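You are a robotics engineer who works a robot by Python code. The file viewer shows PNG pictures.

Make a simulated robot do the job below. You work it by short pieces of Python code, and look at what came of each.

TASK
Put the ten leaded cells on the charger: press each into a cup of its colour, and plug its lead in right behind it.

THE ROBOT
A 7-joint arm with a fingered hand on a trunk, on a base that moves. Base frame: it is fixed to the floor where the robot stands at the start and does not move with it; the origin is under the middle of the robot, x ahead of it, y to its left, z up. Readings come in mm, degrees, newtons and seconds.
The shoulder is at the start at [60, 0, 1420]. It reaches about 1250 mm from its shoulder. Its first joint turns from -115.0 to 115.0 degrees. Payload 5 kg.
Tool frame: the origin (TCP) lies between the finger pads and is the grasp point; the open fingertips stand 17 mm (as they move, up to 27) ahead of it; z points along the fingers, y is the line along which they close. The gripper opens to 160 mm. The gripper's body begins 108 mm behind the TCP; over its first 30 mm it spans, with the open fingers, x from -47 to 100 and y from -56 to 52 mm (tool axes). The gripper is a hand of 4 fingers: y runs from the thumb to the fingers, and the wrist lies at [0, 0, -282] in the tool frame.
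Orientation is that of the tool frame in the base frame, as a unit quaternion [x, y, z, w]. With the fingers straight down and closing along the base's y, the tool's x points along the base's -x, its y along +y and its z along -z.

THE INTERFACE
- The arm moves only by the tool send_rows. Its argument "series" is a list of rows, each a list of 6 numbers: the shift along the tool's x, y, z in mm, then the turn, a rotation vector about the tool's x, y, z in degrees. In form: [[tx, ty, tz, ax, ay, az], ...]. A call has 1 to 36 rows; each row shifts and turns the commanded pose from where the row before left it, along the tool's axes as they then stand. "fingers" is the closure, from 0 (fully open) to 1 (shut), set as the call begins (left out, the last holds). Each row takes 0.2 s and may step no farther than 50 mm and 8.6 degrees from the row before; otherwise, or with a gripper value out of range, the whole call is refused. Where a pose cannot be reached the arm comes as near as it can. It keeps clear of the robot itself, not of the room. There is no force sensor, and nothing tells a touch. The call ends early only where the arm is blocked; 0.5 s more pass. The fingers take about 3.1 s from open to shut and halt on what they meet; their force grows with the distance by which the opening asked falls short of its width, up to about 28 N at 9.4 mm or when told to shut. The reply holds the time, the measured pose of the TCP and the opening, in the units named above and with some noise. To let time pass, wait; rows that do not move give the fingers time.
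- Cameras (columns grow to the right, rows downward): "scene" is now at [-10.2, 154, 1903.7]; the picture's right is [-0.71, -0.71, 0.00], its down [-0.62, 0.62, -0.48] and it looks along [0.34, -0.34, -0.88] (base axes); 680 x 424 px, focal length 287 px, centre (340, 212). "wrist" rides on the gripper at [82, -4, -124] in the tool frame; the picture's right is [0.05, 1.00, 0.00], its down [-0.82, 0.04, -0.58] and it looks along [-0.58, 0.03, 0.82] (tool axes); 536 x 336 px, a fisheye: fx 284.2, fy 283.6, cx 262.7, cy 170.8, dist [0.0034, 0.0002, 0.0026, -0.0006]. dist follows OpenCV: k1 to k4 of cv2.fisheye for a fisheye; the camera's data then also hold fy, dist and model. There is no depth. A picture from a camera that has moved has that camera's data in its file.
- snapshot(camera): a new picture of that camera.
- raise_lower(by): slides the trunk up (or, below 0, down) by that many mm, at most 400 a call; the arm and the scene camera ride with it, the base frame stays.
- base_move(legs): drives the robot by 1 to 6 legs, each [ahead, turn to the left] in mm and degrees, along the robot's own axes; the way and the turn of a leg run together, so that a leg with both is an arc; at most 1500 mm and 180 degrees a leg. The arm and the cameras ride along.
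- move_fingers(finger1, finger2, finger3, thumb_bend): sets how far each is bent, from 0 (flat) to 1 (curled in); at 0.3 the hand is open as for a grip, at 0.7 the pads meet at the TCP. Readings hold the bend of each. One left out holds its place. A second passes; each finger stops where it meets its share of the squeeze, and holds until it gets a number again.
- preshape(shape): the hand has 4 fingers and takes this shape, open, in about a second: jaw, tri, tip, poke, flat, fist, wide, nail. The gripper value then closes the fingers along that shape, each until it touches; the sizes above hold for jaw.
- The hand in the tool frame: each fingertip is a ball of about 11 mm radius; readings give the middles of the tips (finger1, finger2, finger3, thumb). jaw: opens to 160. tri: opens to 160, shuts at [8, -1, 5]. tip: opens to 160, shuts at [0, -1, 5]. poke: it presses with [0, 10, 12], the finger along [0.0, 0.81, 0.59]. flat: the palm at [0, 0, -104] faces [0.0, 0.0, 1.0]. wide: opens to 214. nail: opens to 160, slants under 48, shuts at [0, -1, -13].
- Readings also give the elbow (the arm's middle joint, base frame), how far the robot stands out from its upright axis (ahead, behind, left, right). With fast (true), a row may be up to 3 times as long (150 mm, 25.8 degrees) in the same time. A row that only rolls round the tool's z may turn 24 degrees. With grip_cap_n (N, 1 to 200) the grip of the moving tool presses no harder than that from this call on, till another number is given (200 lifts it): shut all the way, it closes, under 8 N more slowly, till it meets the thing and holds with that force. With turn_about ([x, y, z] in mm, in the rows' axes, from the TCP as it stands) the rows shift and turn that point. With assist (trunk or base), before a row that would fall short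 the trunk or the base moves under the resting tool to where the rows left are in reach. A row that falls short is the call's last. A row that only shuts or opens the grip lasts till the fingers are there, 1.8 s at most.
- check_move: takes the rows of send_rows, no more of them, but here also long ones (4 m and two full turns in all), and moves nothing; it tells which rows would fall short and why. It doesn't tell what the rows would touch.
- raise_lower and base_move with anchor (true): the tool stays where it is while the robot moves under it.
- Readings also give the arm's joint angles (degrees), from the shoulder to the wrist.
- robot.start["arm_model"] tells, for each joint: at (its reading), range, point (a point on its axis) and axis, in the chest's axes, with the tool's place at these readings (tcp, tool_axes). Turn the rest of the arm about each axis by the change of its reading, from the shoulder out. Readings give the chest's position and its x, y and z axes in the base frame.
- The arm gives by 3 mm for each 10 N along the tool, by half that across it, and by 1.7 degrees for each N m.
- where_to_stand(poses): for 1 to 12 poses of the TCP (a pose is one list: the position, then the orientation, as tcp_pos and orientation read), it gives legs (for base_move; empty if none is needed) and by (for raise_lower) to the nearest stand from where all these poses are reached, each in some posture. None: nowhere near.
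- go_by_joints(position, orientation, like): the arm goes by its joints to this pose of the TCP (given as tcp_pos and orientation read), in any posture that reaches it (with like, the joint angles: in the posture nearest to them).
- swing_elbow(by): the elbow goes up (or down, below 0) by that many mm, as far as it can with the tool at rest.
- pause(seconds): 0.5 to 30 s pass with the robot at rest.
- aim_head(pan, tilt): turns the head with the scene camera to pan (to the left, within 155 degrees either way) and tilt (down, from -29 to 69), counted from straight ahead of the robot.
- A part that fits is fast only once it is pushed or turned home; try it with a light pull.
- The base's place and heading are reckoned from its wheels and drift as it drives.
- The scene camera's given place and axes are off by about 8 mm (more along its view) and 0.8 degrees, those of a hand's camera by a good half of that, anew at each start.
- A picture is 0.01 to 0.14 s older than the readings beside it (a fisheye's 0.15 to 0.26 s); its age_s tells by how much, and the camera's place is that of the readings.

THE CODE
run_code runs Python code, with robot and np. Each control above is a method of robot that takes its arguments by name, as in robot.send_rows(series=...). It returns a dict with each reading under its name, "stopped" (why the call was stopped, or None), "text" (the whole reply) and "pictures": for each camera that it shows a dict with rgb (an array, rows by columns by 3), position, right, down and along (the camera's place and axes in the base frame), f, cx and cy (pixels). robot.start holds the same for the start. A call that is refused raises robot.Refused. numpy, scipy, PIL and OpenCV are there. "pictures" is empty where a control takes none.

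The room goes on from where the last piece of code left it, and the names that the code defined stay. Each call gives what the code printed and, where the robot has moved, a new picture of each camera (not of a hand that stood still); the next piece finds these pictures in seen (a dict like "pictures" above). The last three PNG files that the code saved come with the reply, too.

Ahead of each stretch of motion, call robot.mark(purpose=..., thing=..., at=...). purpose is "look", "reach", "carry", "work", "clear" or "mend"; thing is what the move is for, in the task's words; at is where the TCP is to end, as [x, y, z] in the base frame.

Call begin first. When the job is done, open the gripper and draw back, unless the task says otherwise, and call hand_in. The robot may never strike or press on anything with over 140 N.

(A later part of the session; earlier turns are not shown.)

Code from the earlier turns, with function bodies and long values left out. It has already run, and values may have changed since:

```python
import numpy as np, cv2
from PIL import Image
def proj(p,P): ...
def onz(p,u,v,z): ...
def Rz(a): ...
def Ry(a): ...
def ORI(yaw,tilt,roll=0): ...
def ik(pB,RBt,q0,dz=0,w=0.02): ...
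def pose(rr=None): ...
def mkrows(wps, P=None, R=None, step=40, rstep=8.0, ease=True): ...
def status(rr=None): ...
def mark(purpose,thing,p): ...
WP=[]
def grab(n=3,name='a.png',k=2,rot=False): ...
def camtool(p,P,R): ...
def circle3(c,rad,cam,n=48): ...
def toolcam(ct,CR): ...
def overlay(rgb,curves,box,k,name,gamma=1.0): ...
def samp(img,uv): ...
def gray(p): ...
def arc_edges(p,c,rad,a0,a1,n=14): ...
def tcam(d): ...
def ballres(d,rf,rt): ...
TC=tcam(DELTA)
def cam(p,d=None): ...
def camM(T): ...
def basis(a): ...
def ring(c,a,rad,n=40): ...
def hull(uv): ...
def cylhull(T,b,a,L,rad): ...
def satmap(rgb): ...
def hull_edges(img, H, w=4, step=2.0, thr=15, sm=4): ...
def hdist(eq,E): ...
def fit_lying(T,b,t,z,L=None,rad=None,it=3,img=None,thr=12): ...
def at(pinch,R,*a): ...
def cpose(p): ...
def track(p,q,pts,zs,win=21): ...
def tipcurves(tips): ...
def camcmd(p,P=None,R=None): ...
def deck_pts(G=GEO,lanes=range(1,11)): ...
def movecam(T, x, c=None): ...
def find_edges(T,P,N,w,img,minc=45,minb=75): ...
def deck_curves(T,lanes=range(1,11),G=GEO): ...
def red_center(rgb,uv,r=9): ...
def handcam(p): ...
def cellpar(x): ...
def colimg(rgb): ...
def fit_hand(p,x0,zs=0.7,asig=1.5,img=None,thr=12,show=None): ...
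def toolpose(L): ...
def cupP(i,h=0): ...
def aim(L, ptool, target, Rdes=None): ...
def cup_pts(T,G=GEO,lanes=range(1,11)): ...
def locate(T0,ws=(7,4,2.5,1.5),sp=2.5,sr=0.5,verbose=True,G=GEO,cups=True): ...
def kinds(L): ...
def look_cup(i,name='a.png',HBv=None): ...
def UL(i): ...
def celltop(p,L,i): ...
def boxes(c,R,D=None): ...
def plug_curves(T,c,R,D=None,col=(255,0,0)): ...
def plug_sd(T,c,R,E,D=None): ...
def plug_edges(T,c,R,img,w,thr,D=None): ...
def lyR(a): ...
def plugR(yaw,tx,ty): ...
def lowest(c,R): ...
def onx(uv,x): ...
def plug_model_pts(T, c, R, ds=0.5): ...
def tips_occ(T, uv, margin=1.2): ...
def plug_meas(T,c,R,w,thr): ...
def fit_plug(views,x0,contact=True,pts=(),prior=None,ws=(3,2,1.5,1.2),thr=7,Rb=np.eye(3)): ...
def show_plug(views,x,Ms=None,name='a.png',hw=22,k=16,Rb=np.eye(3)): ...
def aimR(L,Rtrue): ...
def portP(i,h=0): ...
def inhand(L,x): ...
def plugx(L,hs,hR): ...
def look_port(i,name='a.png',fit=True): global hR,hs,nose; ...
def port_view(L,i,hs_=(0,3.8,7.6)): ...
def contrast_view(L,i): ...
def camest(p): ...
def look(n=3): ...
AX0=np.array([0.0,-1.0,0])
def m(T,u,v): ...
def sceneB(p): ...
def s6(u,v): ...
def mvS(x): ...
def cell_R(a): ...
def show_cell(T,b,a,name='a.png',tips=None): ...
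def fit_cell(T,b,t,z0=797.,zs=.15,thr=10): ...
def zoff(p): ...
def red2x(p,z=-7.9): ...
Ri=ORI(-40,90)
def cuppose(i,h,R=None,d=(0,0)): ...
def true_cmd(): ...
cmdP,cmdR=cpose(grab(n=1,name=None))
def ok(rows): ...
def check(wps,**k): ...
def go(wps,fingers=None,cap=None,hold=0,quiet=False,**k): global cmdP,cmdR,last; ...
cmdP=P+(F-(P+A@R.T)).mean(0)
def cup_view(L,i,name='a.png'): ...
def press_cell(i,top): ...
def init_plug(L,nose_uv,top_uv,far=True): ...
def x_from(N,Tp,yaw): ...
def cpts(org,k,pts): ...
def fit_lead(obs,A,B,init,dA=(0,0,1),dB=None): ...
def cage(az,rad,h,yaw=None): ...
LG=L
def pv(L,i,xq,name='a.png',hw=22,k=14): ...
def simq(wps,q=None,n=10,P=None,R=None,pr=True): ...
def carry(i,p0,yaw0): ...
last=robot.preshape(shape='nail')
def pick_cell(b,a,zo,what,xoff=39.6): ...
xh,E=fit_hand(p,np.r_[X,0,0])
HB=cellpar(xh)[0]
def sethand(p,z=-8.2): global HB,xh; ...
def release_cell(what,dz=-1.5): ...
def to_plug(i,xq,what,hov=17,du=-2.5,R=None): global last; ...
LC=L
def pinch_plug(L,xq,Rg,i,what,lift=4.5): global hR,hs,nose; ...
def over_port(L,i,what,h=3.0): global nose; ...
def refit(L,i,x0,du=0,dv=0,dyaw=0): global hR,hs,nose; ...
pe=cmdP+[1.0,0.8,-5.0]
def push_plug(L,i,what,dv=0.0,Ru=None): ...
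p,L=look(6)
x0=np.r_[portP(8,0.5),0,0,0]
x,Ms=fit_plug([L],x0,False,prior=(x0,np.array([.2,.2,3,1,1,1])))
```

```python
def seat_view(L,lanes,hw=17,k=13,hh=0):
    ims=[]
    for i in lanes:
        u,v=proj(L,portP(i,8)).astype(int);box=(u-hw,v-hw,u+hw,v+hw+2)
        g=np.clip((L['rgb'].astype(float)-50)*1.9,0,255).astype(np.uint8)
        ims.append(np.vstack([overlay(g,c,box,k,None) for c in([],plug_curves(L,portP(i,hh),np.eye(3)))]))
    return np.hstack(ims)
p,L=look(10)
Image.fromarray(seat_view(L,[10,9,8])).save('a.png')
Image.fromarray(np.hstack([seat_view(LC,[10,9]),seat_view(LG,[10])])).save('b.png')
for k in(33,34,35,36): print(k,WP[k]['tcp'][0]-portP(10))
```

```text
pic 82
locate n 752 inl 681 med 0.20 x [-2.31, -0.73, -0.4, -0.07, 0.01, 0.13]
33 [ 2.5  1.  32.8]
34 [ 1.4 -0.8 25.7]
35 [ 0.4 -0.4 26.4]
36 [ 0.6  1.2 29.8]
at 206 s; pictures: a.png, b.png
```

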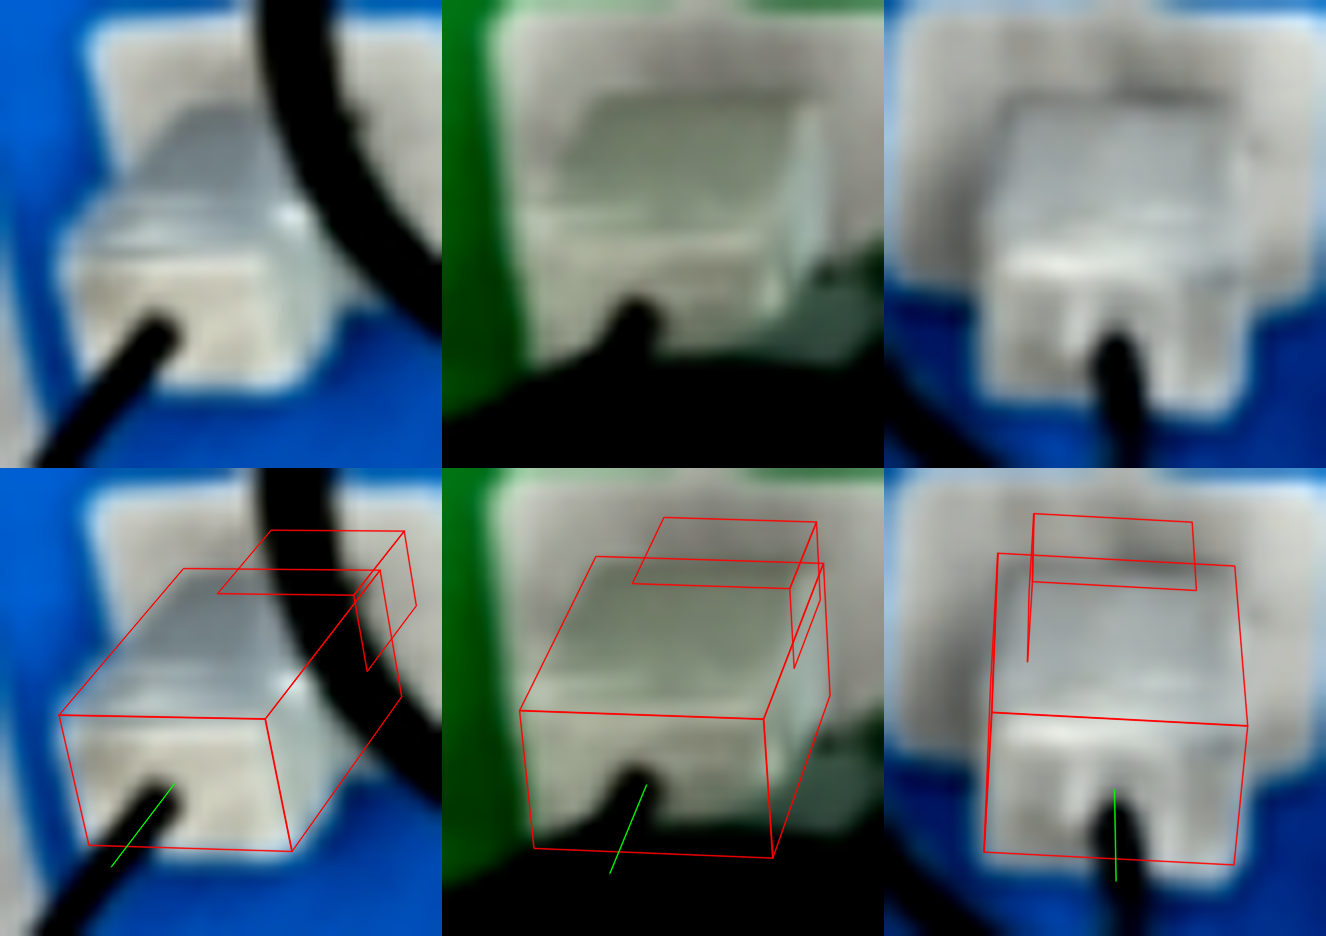

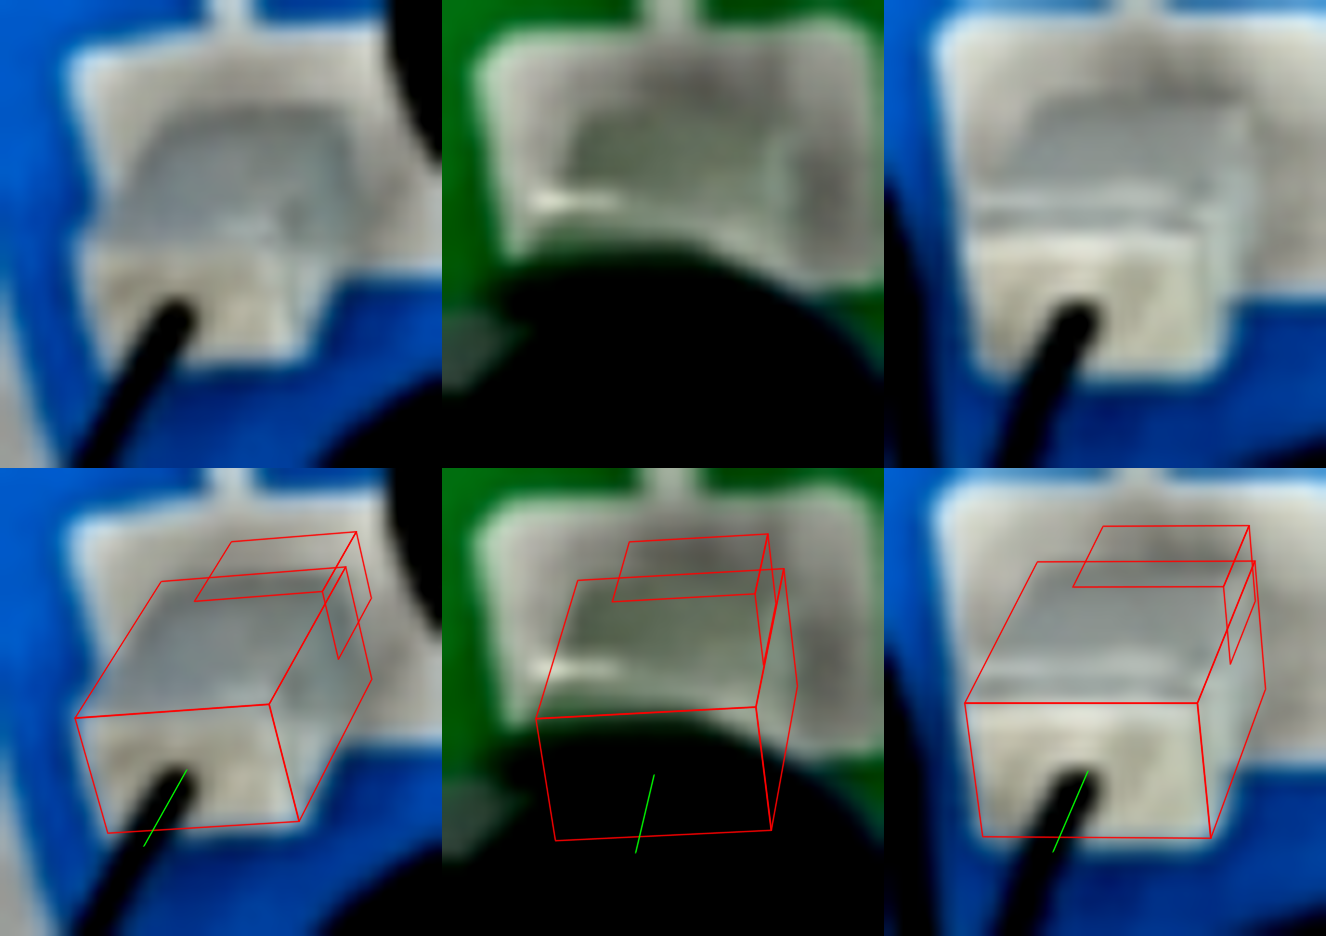

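```python
mark('work','plug of the blue cell in cup 8',cmdP+[0,0,2])
go([],fingers=1.0,cap=4,hold=7)
p,L0=look();h0=toolpose(L0)[0]-portP(8)
go([(cmdP+[0,0,2.5],cmdR,2)],hold=2)
p,L=look();print(h0,toolpose(L)[0]-portP(8))
Image.fromarray(np.hstack([seat_view(L0,[8],k=16),seat_view(L,[8],k=16)])).save('a.png')
```

```text
t 209.3 stop None tcp [403.  309.  869.9] err [-1.  -1.9 -1.7] rerr [-0.1 -0.2  0.4] w 0.2 q [-8.1, 67.2, 16.6, 100.5, -51.2, 20.0, -27.3]
pic 83
locate n 749 inl 668 med 0.21 x [-3.03, -1.43, -0.43, 0.0, 0.01, 0.14]
t 210.3 stop None tcp [402.9 309.8 870.7] err [-1.1 -1.1 -3.4] rerr [-0.1 -0.2  0.4] w 0.2 q [-8.1, 67.1, 16.6, 100.6, -51.1, 20.1, -27.4]
pic 84
locate n 762 inl 688 med 0.20 x [-3.28, -2.22, -0.69, 0.02, -0.0, 0.15]
[-0.8 -0.4 34.7] [-0.9 -0.4 35.6]
at 210 s; pictures: scene, wrist, a.png
```

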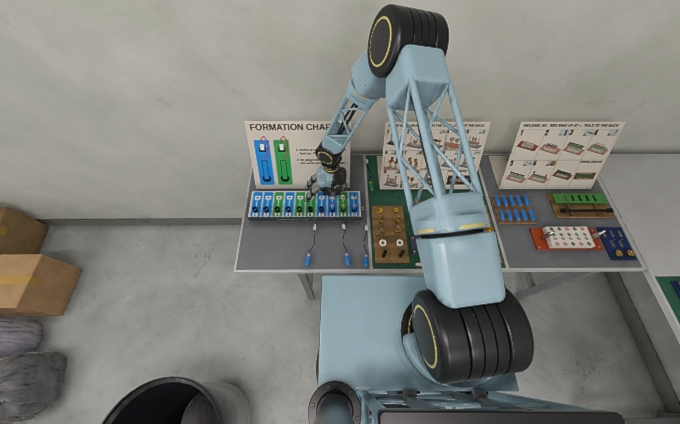

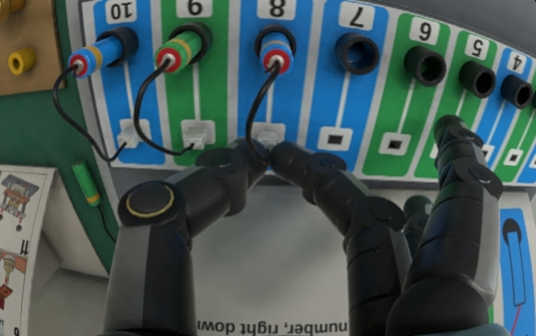

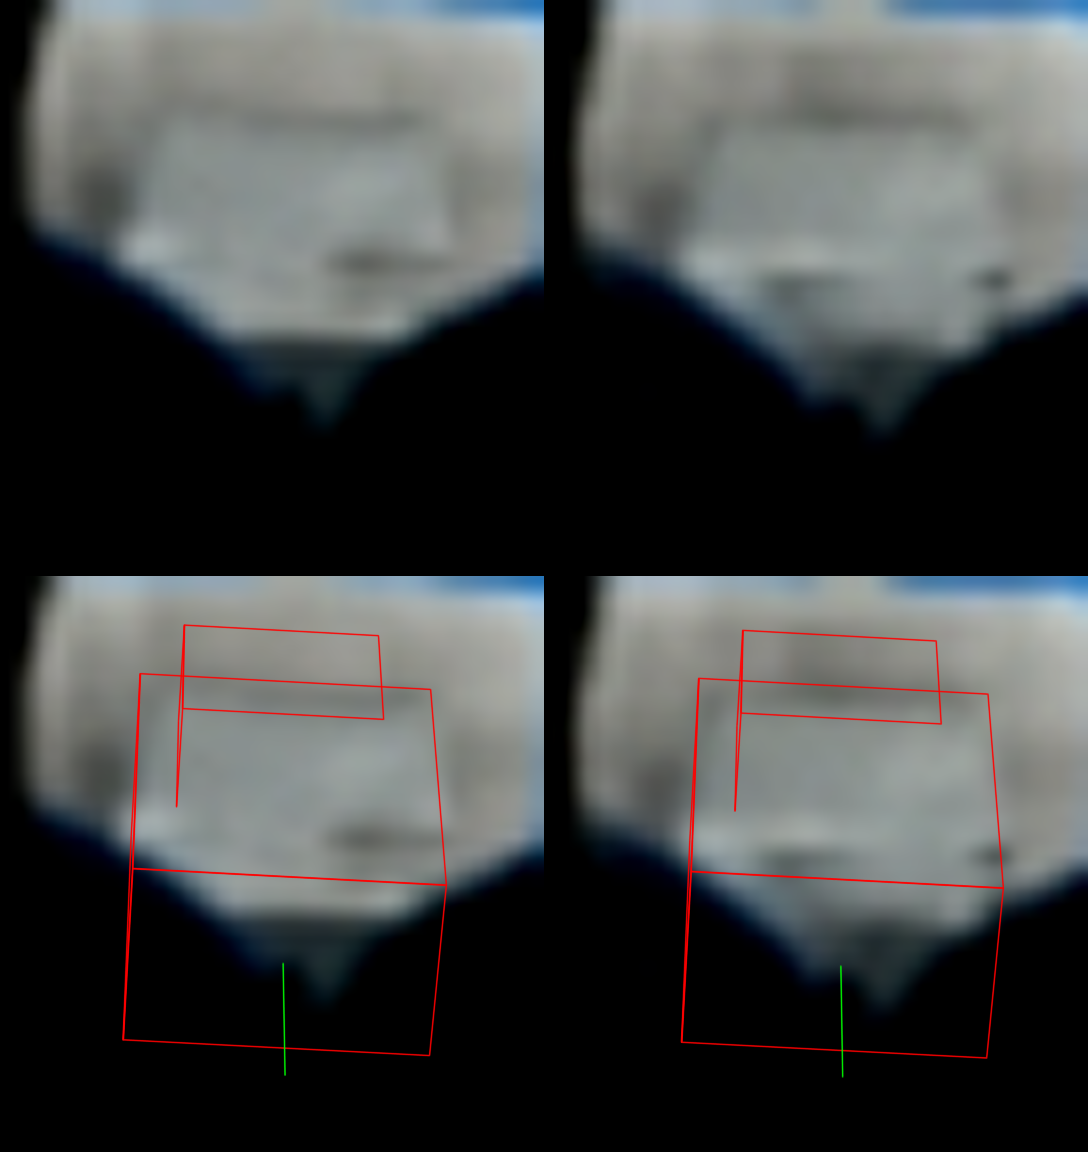

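```python
L1=L
go([(cmdP+[0,0,3.0],cmdR,2)],hold=2)
p,L=look(5);print(toolpose(L)[0]-portP(8),p['tips'])
Image.fromarray(np.hstack([seat_view(L1,[8],k=16),seat_view(L,[8],k=16)])).save('a.png')
```

```text
t 211.2 stop None tcp [402.3 309.  872.7] err [-1.7 -1.9 -4.4] rerr [-0.1 -0.2  0.4] w 0.2 q [-8.0, 66.9, 16.7, 100.7, -51.0, 20.2, -27.5]
pic 85
locate n 771 inl 701 med 0.20 x [-2.67, -1.87, -0.28, -0.01, -0.02, 0.14]
[-1.1 -0.3 37.6] [[29.8, 104.8, -1.5], [0.0, 9.5, 7.8], [-29.4, 105.6, -0.7], [0.1, -11.9, 6.4]]
at 211 s; pictures: scene, wrist, a.png
```

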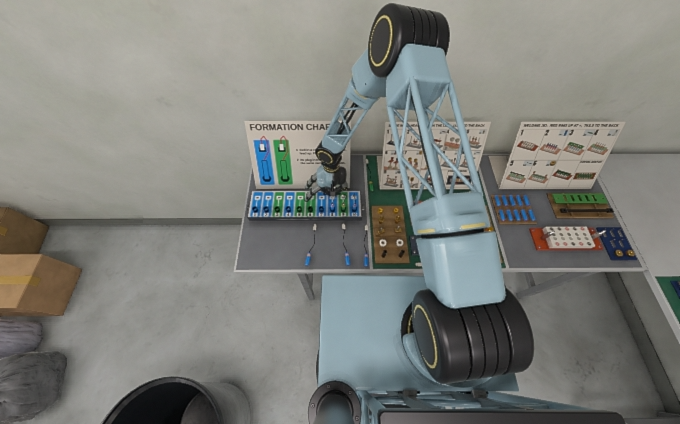

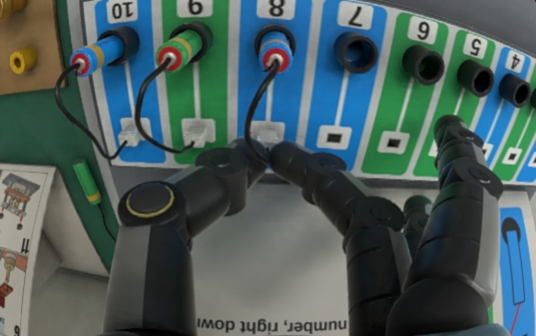

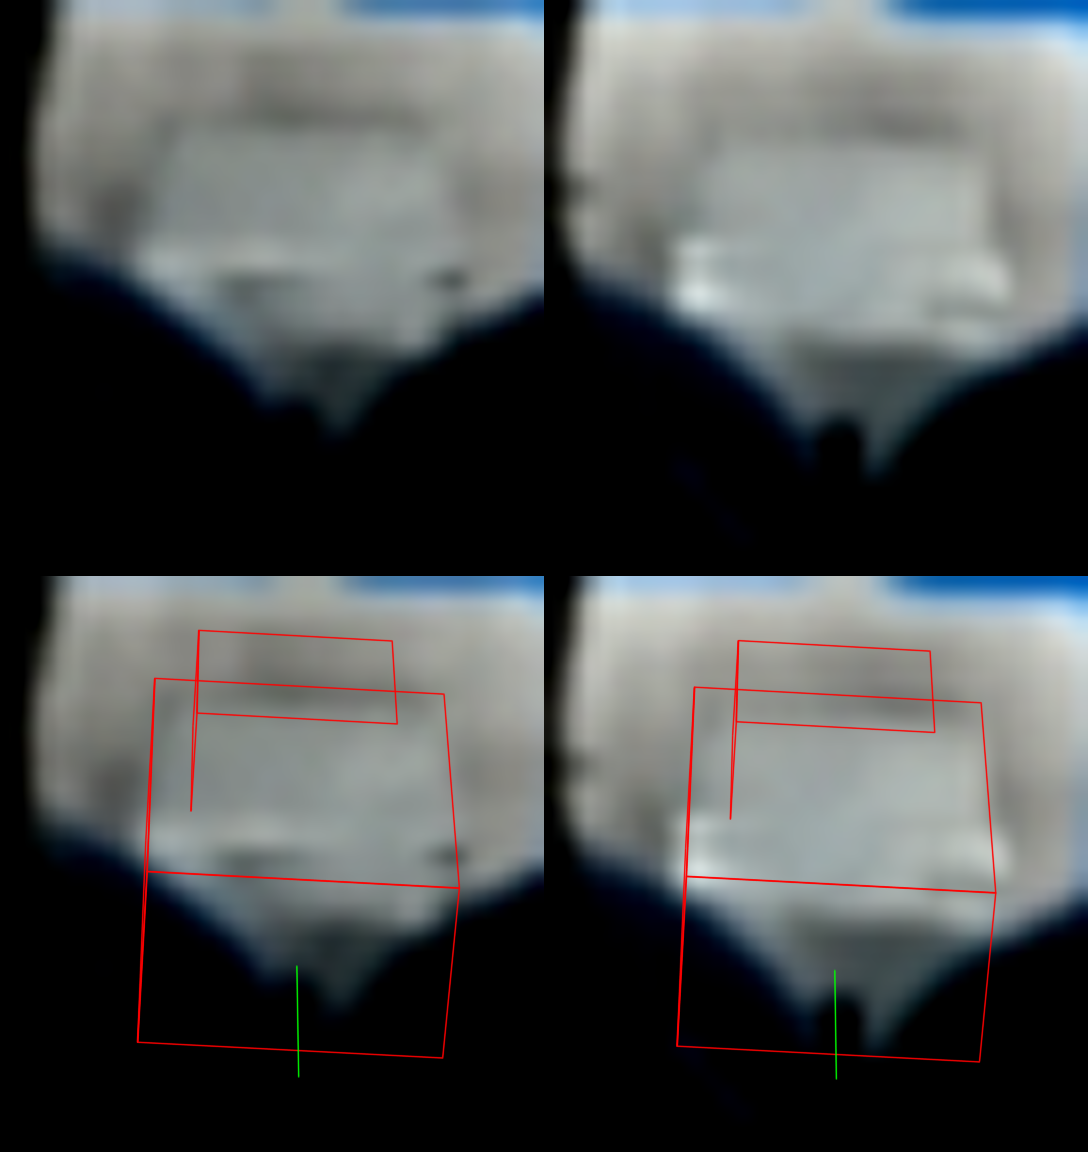

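```python
def leave_plug(what,side=(-10,-10)):
    global last
    pe=cmdP+[side[0]-8,side[1]-12,105];Re=Rz(12)@cmdR
    mark('clear',what,pe)
    go([(cmdP+[0,0,-2],cmdR)],fingers=0.84,cap=200,hold=2,quiet=True)
    go([(cmdP+[0,0,30],cmdR,15),(cmdP+[-3,-3,75],cmdR,25),(pe,Re,25)],quiet=True)
def cellR(a,roll=0,dyaw=0): return ORI(np.degrees(np.arctan2(a[1],a[0]))-90+dyaw,0,roll)
def hover_cell(b,t,what,mids,roll=0,z=822):
    global last
    b=np.array(b,float);t=np.array(t,float);a=(t-b)/np.linalg.norm(t-b);Rc=cellR(a,roll);ph=b+38*a;ph[2]=z
    w=mids+[(ph+[0,0,40],Rc),(ph,Rc,20)]
    if not check(w): return
    mark('reach',what,ph-[0,0,24])
    last=robot.preshape(shape='nail')
    go(w,fingers=0.85,hold=1)
    p=grab(name=None);T=camcmd(p);zo=zoff(p);print(zo,p['tips'])
    b,a,zs=fit_cell(T,b,t,797-zo);show_cell(T,b,a,'a.png',p['tips'])
    return p,T,b,a,zo
leave_plug('plug of the blue cell in cup 8')
p,L=look(5);LD=L
Image.fromarray(seat_view(L,[10,9,8],hw=13,k=16)).save('b.png')
p,T,b,a,zo=hover_cell([308,18,804],[313,66,804],'blue cell',[(np.array([355,200,965.]),ORI(250,0)),(np.array([325,100,915.]),ORI(320,0,-2))],roll=-4)
```

```text
pic 86
locate n 1052 inl 998 med 0.20 x [-3.07, -1.17, -1.98, 0.28, 0.11, -0.71]
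23 every row is in reach
t 220.8 stop None tcp [312.6  54.3 821.4] err [ 0.7 -1.5 -0.6] rerr [-0.1 -0.2  0. ] w 24.6 q [-19.9, 73.8, 25.5, 118.5, -104.7, 28.9, -129.9]
pic 87
-0.7862499094392206 [[29.9, 124.1, -14.4], [0.0, 22.7, -11.9], [-29.7, 123.1, -13.2], [-0.3, -24.7, -14.7]]
cell bottom [309.4  13.7 804.8] dir 81.4 surface 797.8 n 36 med 0.32
at 221 s; pictures: scene, wrist, b.png, a.png
```

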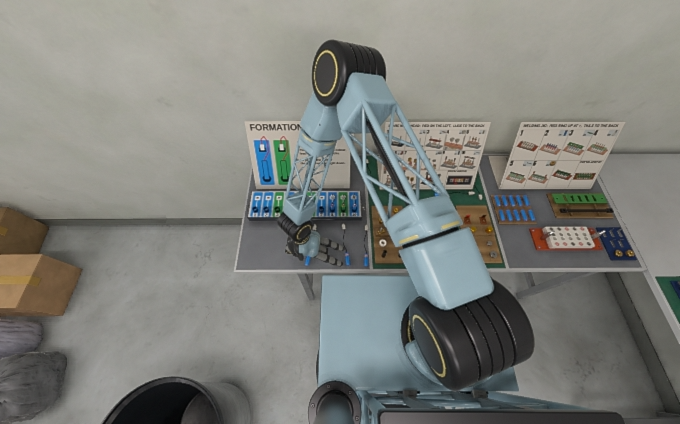

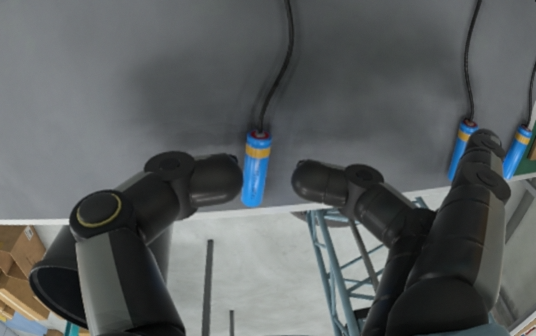

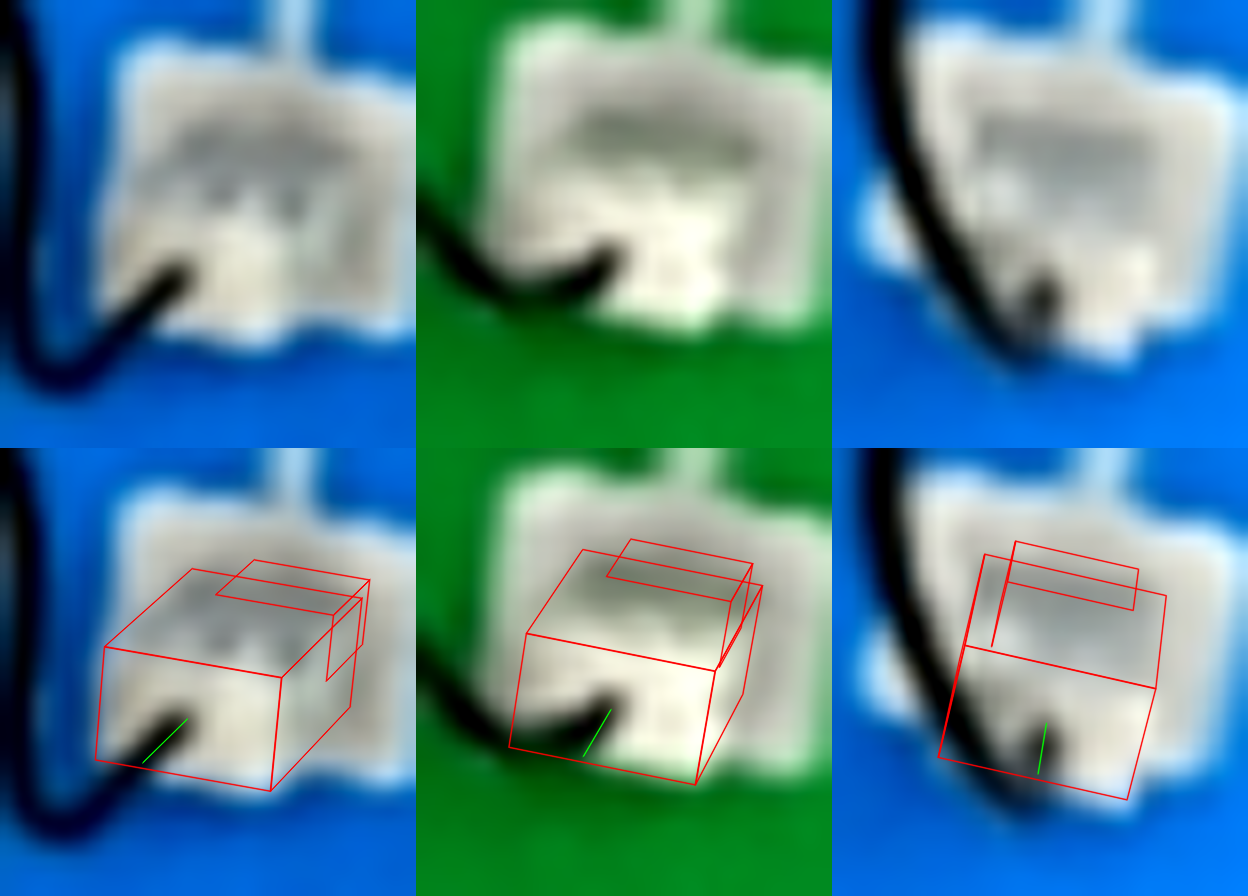

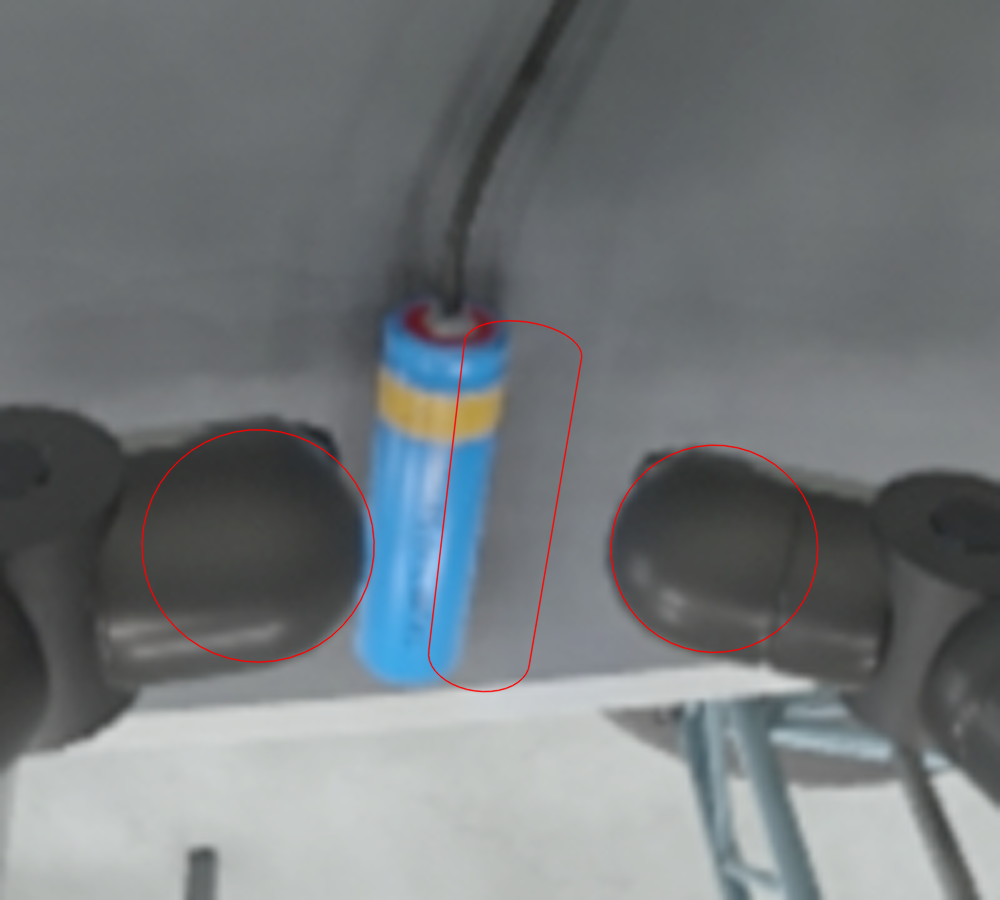

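```python
from scipy import ndimage as ndi
def blob_cell(T,zs,a0,near=(266,175),thr=45):
    sm=satmap(T['rgb']);lab,n=ndi.label(ndi.binary_closing(sm>thr,iterations=2));best=None
    for k in range(1,n+1):
        v,u=np.nonzero(lab==k)
        if not 300<len(u)<4000: continue
        d=np.hypot(u.mean()-near[0],v.mean()-near[1])
        if best is None or d<best[0]: best=(d,u,v)
    _,u,v=best;P=np.array([onz(T,a_,b_,zs+7) for a_,b_ in zip(u[::3],v[::3])]);c=P.mean(0)
    a=np.linalg.svd(P-c,full_matrices=False)[2][0];a*=np.sign(a@a0);t=(P-c)@a;c=c+a*(t.max()+t.min())/2
    return c-a*24.3,c+a*24.3
b0,t0=blob_cell(T,797-zo,np.array([0,1,0]));print(b0,t0)
b,a,zs=fit_cell(T,b0,t0,797-zo);show_cell(T,b,a,'a.png',p['tips'])
for uv in[(467,125),(452,178),(524,131),(506,177)]: print(onz(T,*uv,804.8))
```

```text
[299.6  13.7 804.8] [307.   61.7 804.8]
cell bottom [299.7  16.2 804.8] dir 80.4 surface 797.8 n 133 med 0.23
[459.   66.4 804.8]
[462.5  17.7 804.8]
[538.7  60.6 804.8]
[540.8  10.2 804.8]
at 221 s; pictures: a.png
```

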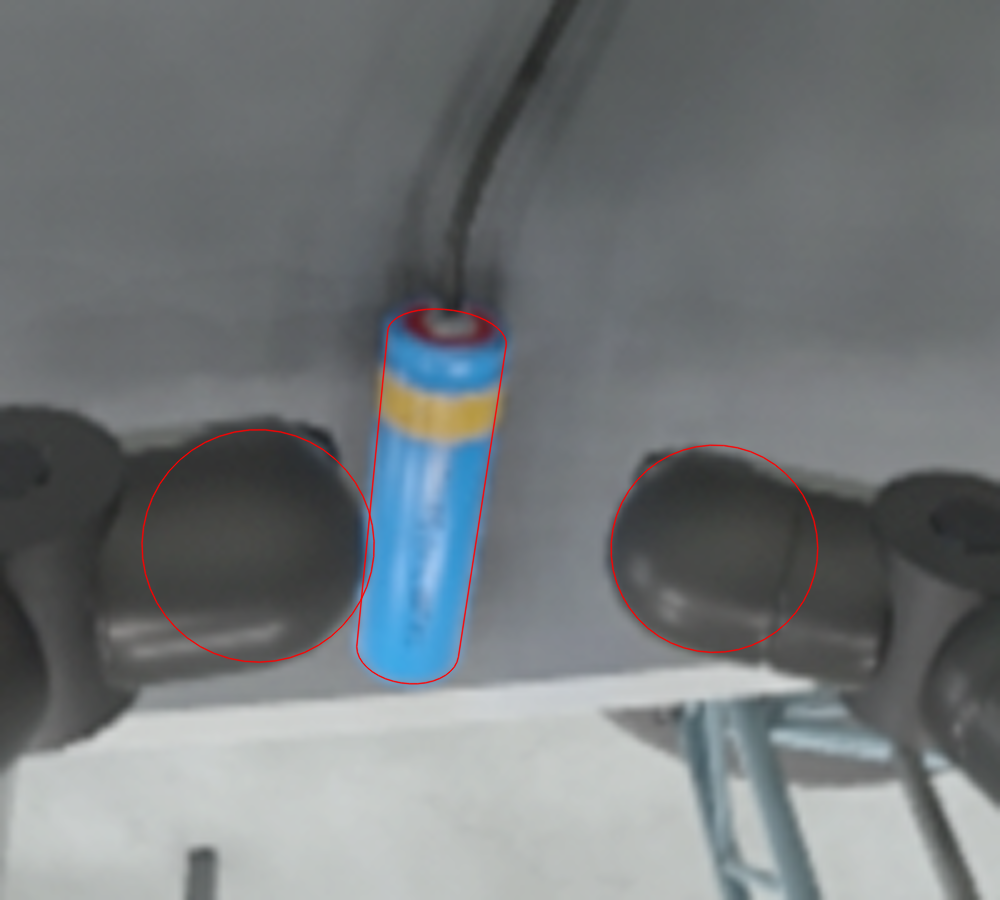

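```python
def pick_cell(b,a,zo,what,i,roll=0,xoff=39.6,dyaw=0,cap=5):
    Rc=cellR(a,roll,dyaw);pk=b+xoff*a+1.2*Rc[:,1];pk[2]=796.6-zo+abs(roll)*0.1
    pk-=Rc[:,2]*[1,1,0]*(-8)  # cell axis lies at tool z=-8
    mark('reach',what,pk)
    go([(pk+[0,0,11],Rc,9),(pk,Rc,4.5)],hold=1)
    go([],fingers=1.0,cap=cap,hold=6)
    print(last['fingertips'])
    mark('carry',what,cuppose(i,0)[0])
    go([(pk+[0,0,16],Rc,6)],quiet=True)
    go([(pk+[0,3,42],Rc,13)],fingers=1.0,cap=18,hold=1)
    p=grab(name=None);print(p['tips']);sethand(p)
    overlay(p['rgb'],[cylhull(TC,*cellpar(xh))[0]]+tipcurves(p['tips']),(190,90,350,250),6,'a.png',0.7)
    return pk,Rc,p
pk,Rc,p=pick_cell(b,a,zo,'blue cell',7,roll=-4)
```

```text
t 222.2 stop None tcp [308.9  54.2 798.9] err [ 1.  -0.8  1.1] rerr [-0.2 -0.1  0.3] w 25.1 q [-19.6, 76.6, 25.9, 116.3, -105.9, 29.6, -126.5]
t 224.2 stop None tcp [308.  53. 800.] err [ 0.  -2.   2.2] rerr [-0.1 -0.4  0.1] w 9.8 q [-19.8, 76.6, 25.8, 116.1, -104.9, 29.7, -127.1]
[[29.9, 108.2, -1.7], [0.0, 13.2, -11.9], [-30.3, 109.0, -1.4], [-0.1, -17.3, -15.3]]
t 226.5 stop None tcp [308.   55.9 838.8] err [ 0.  -2.1 -1. ] rerr [-0.3 -0.4  0.1] w 7.9 q [-19.0, 72.1, 27.0, 119.2, -101.3, 29.6, -129.4]
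pic 88
[[29.5, 113.9, -5.9], [0.0, 13.2, -11.9], [-29.9, 116.4, -9.0], [0.2, -17.4, -13.7]]
HB [-37.5  -2.7  -8.2]
at 227 s; pictures: scene, wrist, a.png
```

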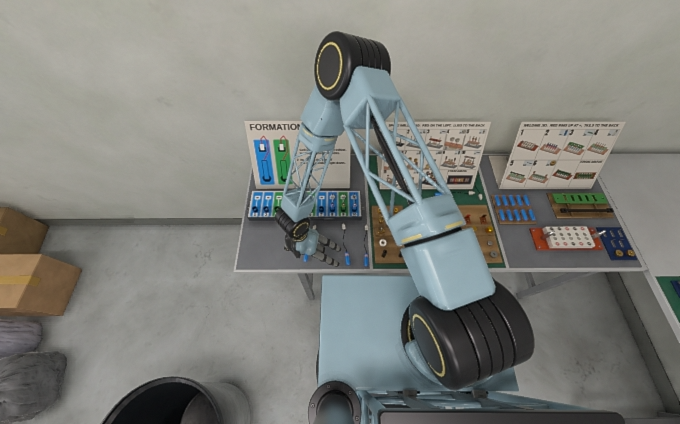

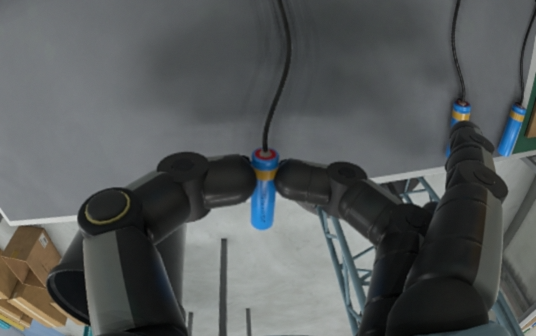

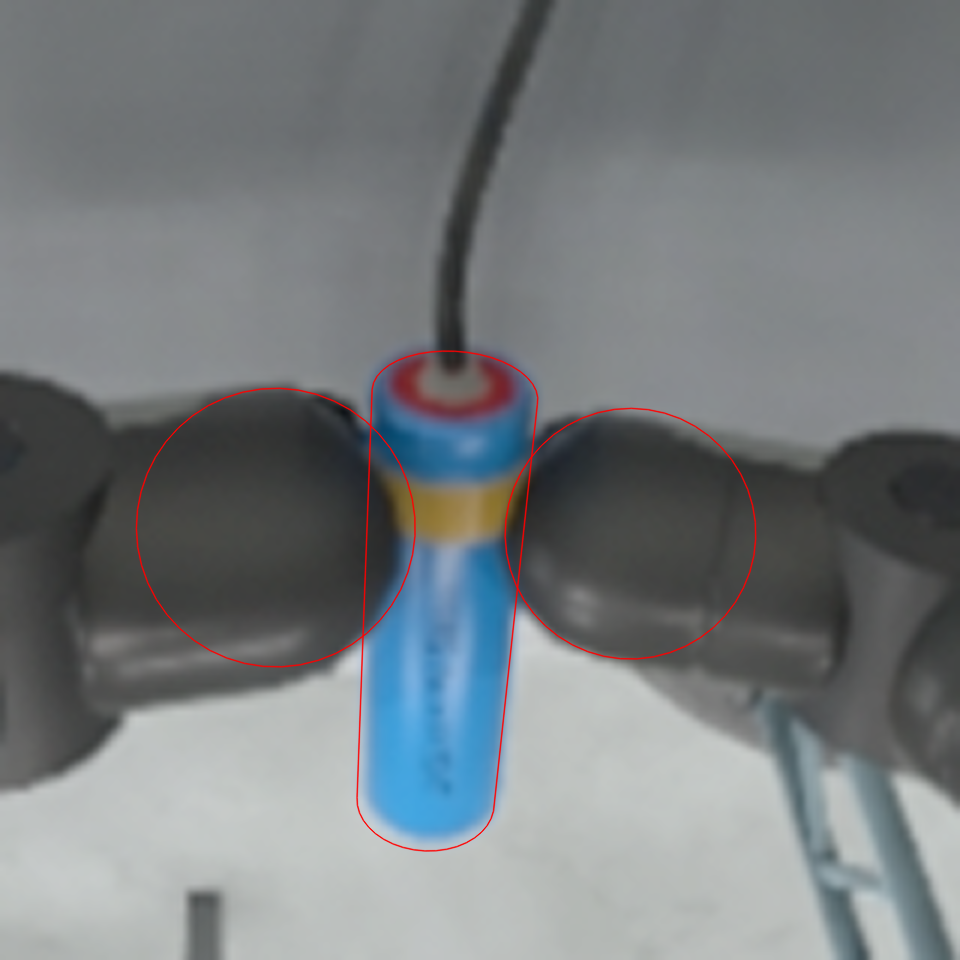

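```python
def carry2(i,p0,yaw0):
    c=cuppose(i,60)[0];P=cmdP
    return [(P*.85+c*.15+[0,0,45],ORI(yaw0*0.7,3,-22)),(P*.55+c*.45+[0,0,85],ORI(yaw0*0.2+8,18,-52)),(P*.22+c*.78+[0,0,62],ORI(16,50,-62)),(c+[0,-5,20],ORI(16,78,-58)),(c+[0,0,-15],Ri,20)]
cw=carry2(7,pk,-9.6);check(cw);simq(cw);print([x[0] for x in cw])
mark('carry','blue cell',cuppose(7,0)[0])
go(cw,hold=2)
p,L=look();sethand(p);cup_view(L,7)
overlay(p['rgb'],[],(170,70,370,290),4,'b.png',0.7);
```

```text
16 every row is in reach
[-22.0, 69.0, 31.0, 112.0, -73.0, 50.0, -154.0] 0.0
[-37.0, 71.0, 24.0, 101.0, -67.0, 78.0, -157.0] 0.0
[-47.0, 75.0, 11.0, 100.0, -79.0, 84.0, -129.0] 0.0
[-52.0, 82.0, 3.0, 97.0, -86.0, 87.0, -101.0] 0.0
[-55.0, 90.0, 1.0, 91.0, -86.0, 91.0, -90.0] 0.0
[array([316.3,  87.1, 898.6]), array([332.9, 145.2, 966.3]), array([351.2, 209.2, 973.8]), array([363.4, 246.8, 952.1]), array([363.4, 251.8, 917.1])]
t 230.3 stop None tcp [362.6 250.  916.3] err [-0.8 -1.8 -0.8] rerr [ 0.1 -0.2  0.1] w 6.9 q [-56.2, 90.2, -0.8, 90.2, -84.8, 89.2, -89.7]
pic 89
locate n 343 inl 325 med 0.20 x [-0.19, -0.19, 1.21, -0.12, 0.26, -0.08]
HB [-36.9  -2.2  -8.2]
bottom rel cup [-0.1 -2.6 45.4] axis [0.005, 0.002, 1.0] tips [-0.1, 13.3, -10.9] [0.7, -18.5, -14.6]
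at 232 s; pictures: scene, wrist, a.png, b.png
```

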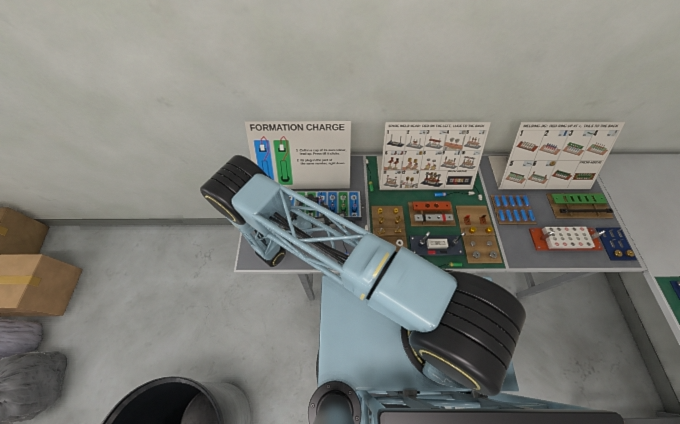

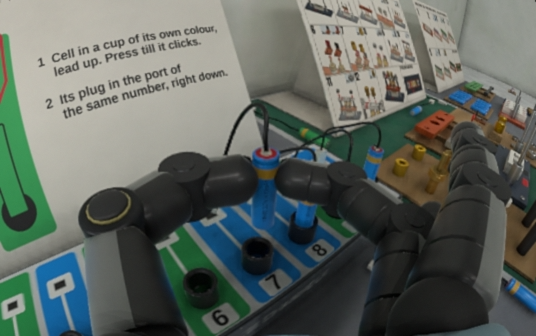

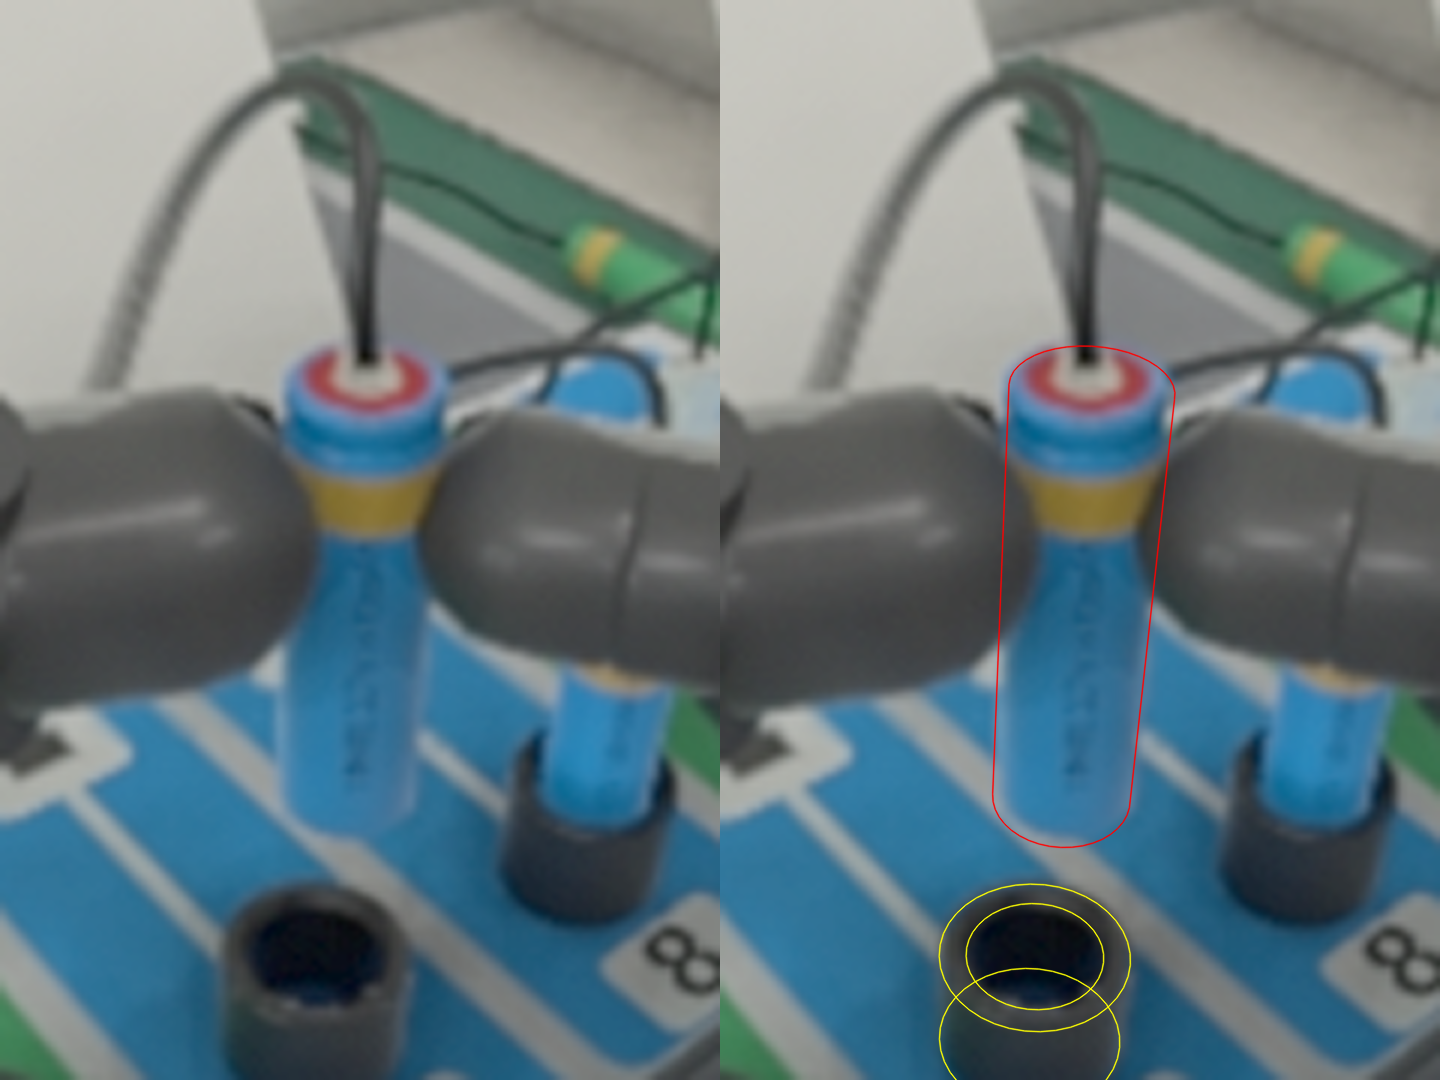

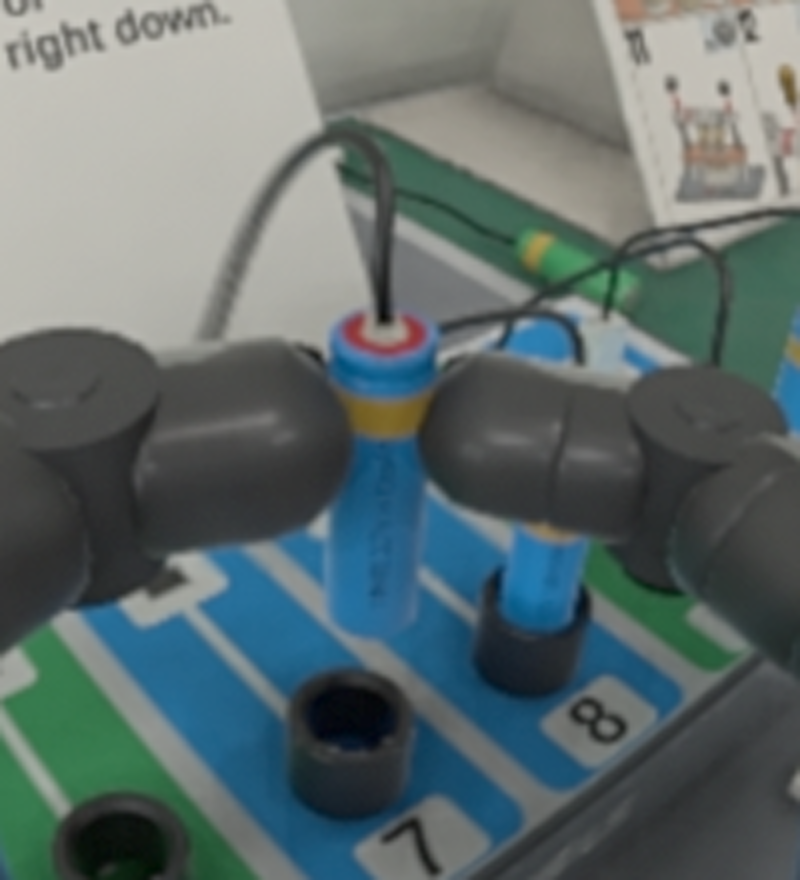

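```python
HB=HB+[0,0.4,0.9];xh[3:]=[-0.47,-1.06]
w=aim(L,HB,cupP(7,20),Ri)
go([w+(12,)],hold=2)
p,L=look();cup_view(L,7);
```

```text
t 232.6 stop None tcp [363.6 252.2 890.5] err [ 1.  -1.8 -1.2] rerr [-0.2 -0.2 -0.1] w 6.5 q [-55.7, 92.8, -0.4, 87.1, -85.3, 89.5, -90.3]
pic 90
locate n 296 inl 273 med 0.20 x [-0.5, 0.82, 1.09, -0.07, 0.26, -0.15]
bottom rel cup [ 0.7  0.6 19.7] axis [0.005, 0.001, 1.0] tips [-0.1, 13.3, -10.9] [0.3, -17.4, -14.1]
at 233 s; pictures: scene, wrist, a.png
```

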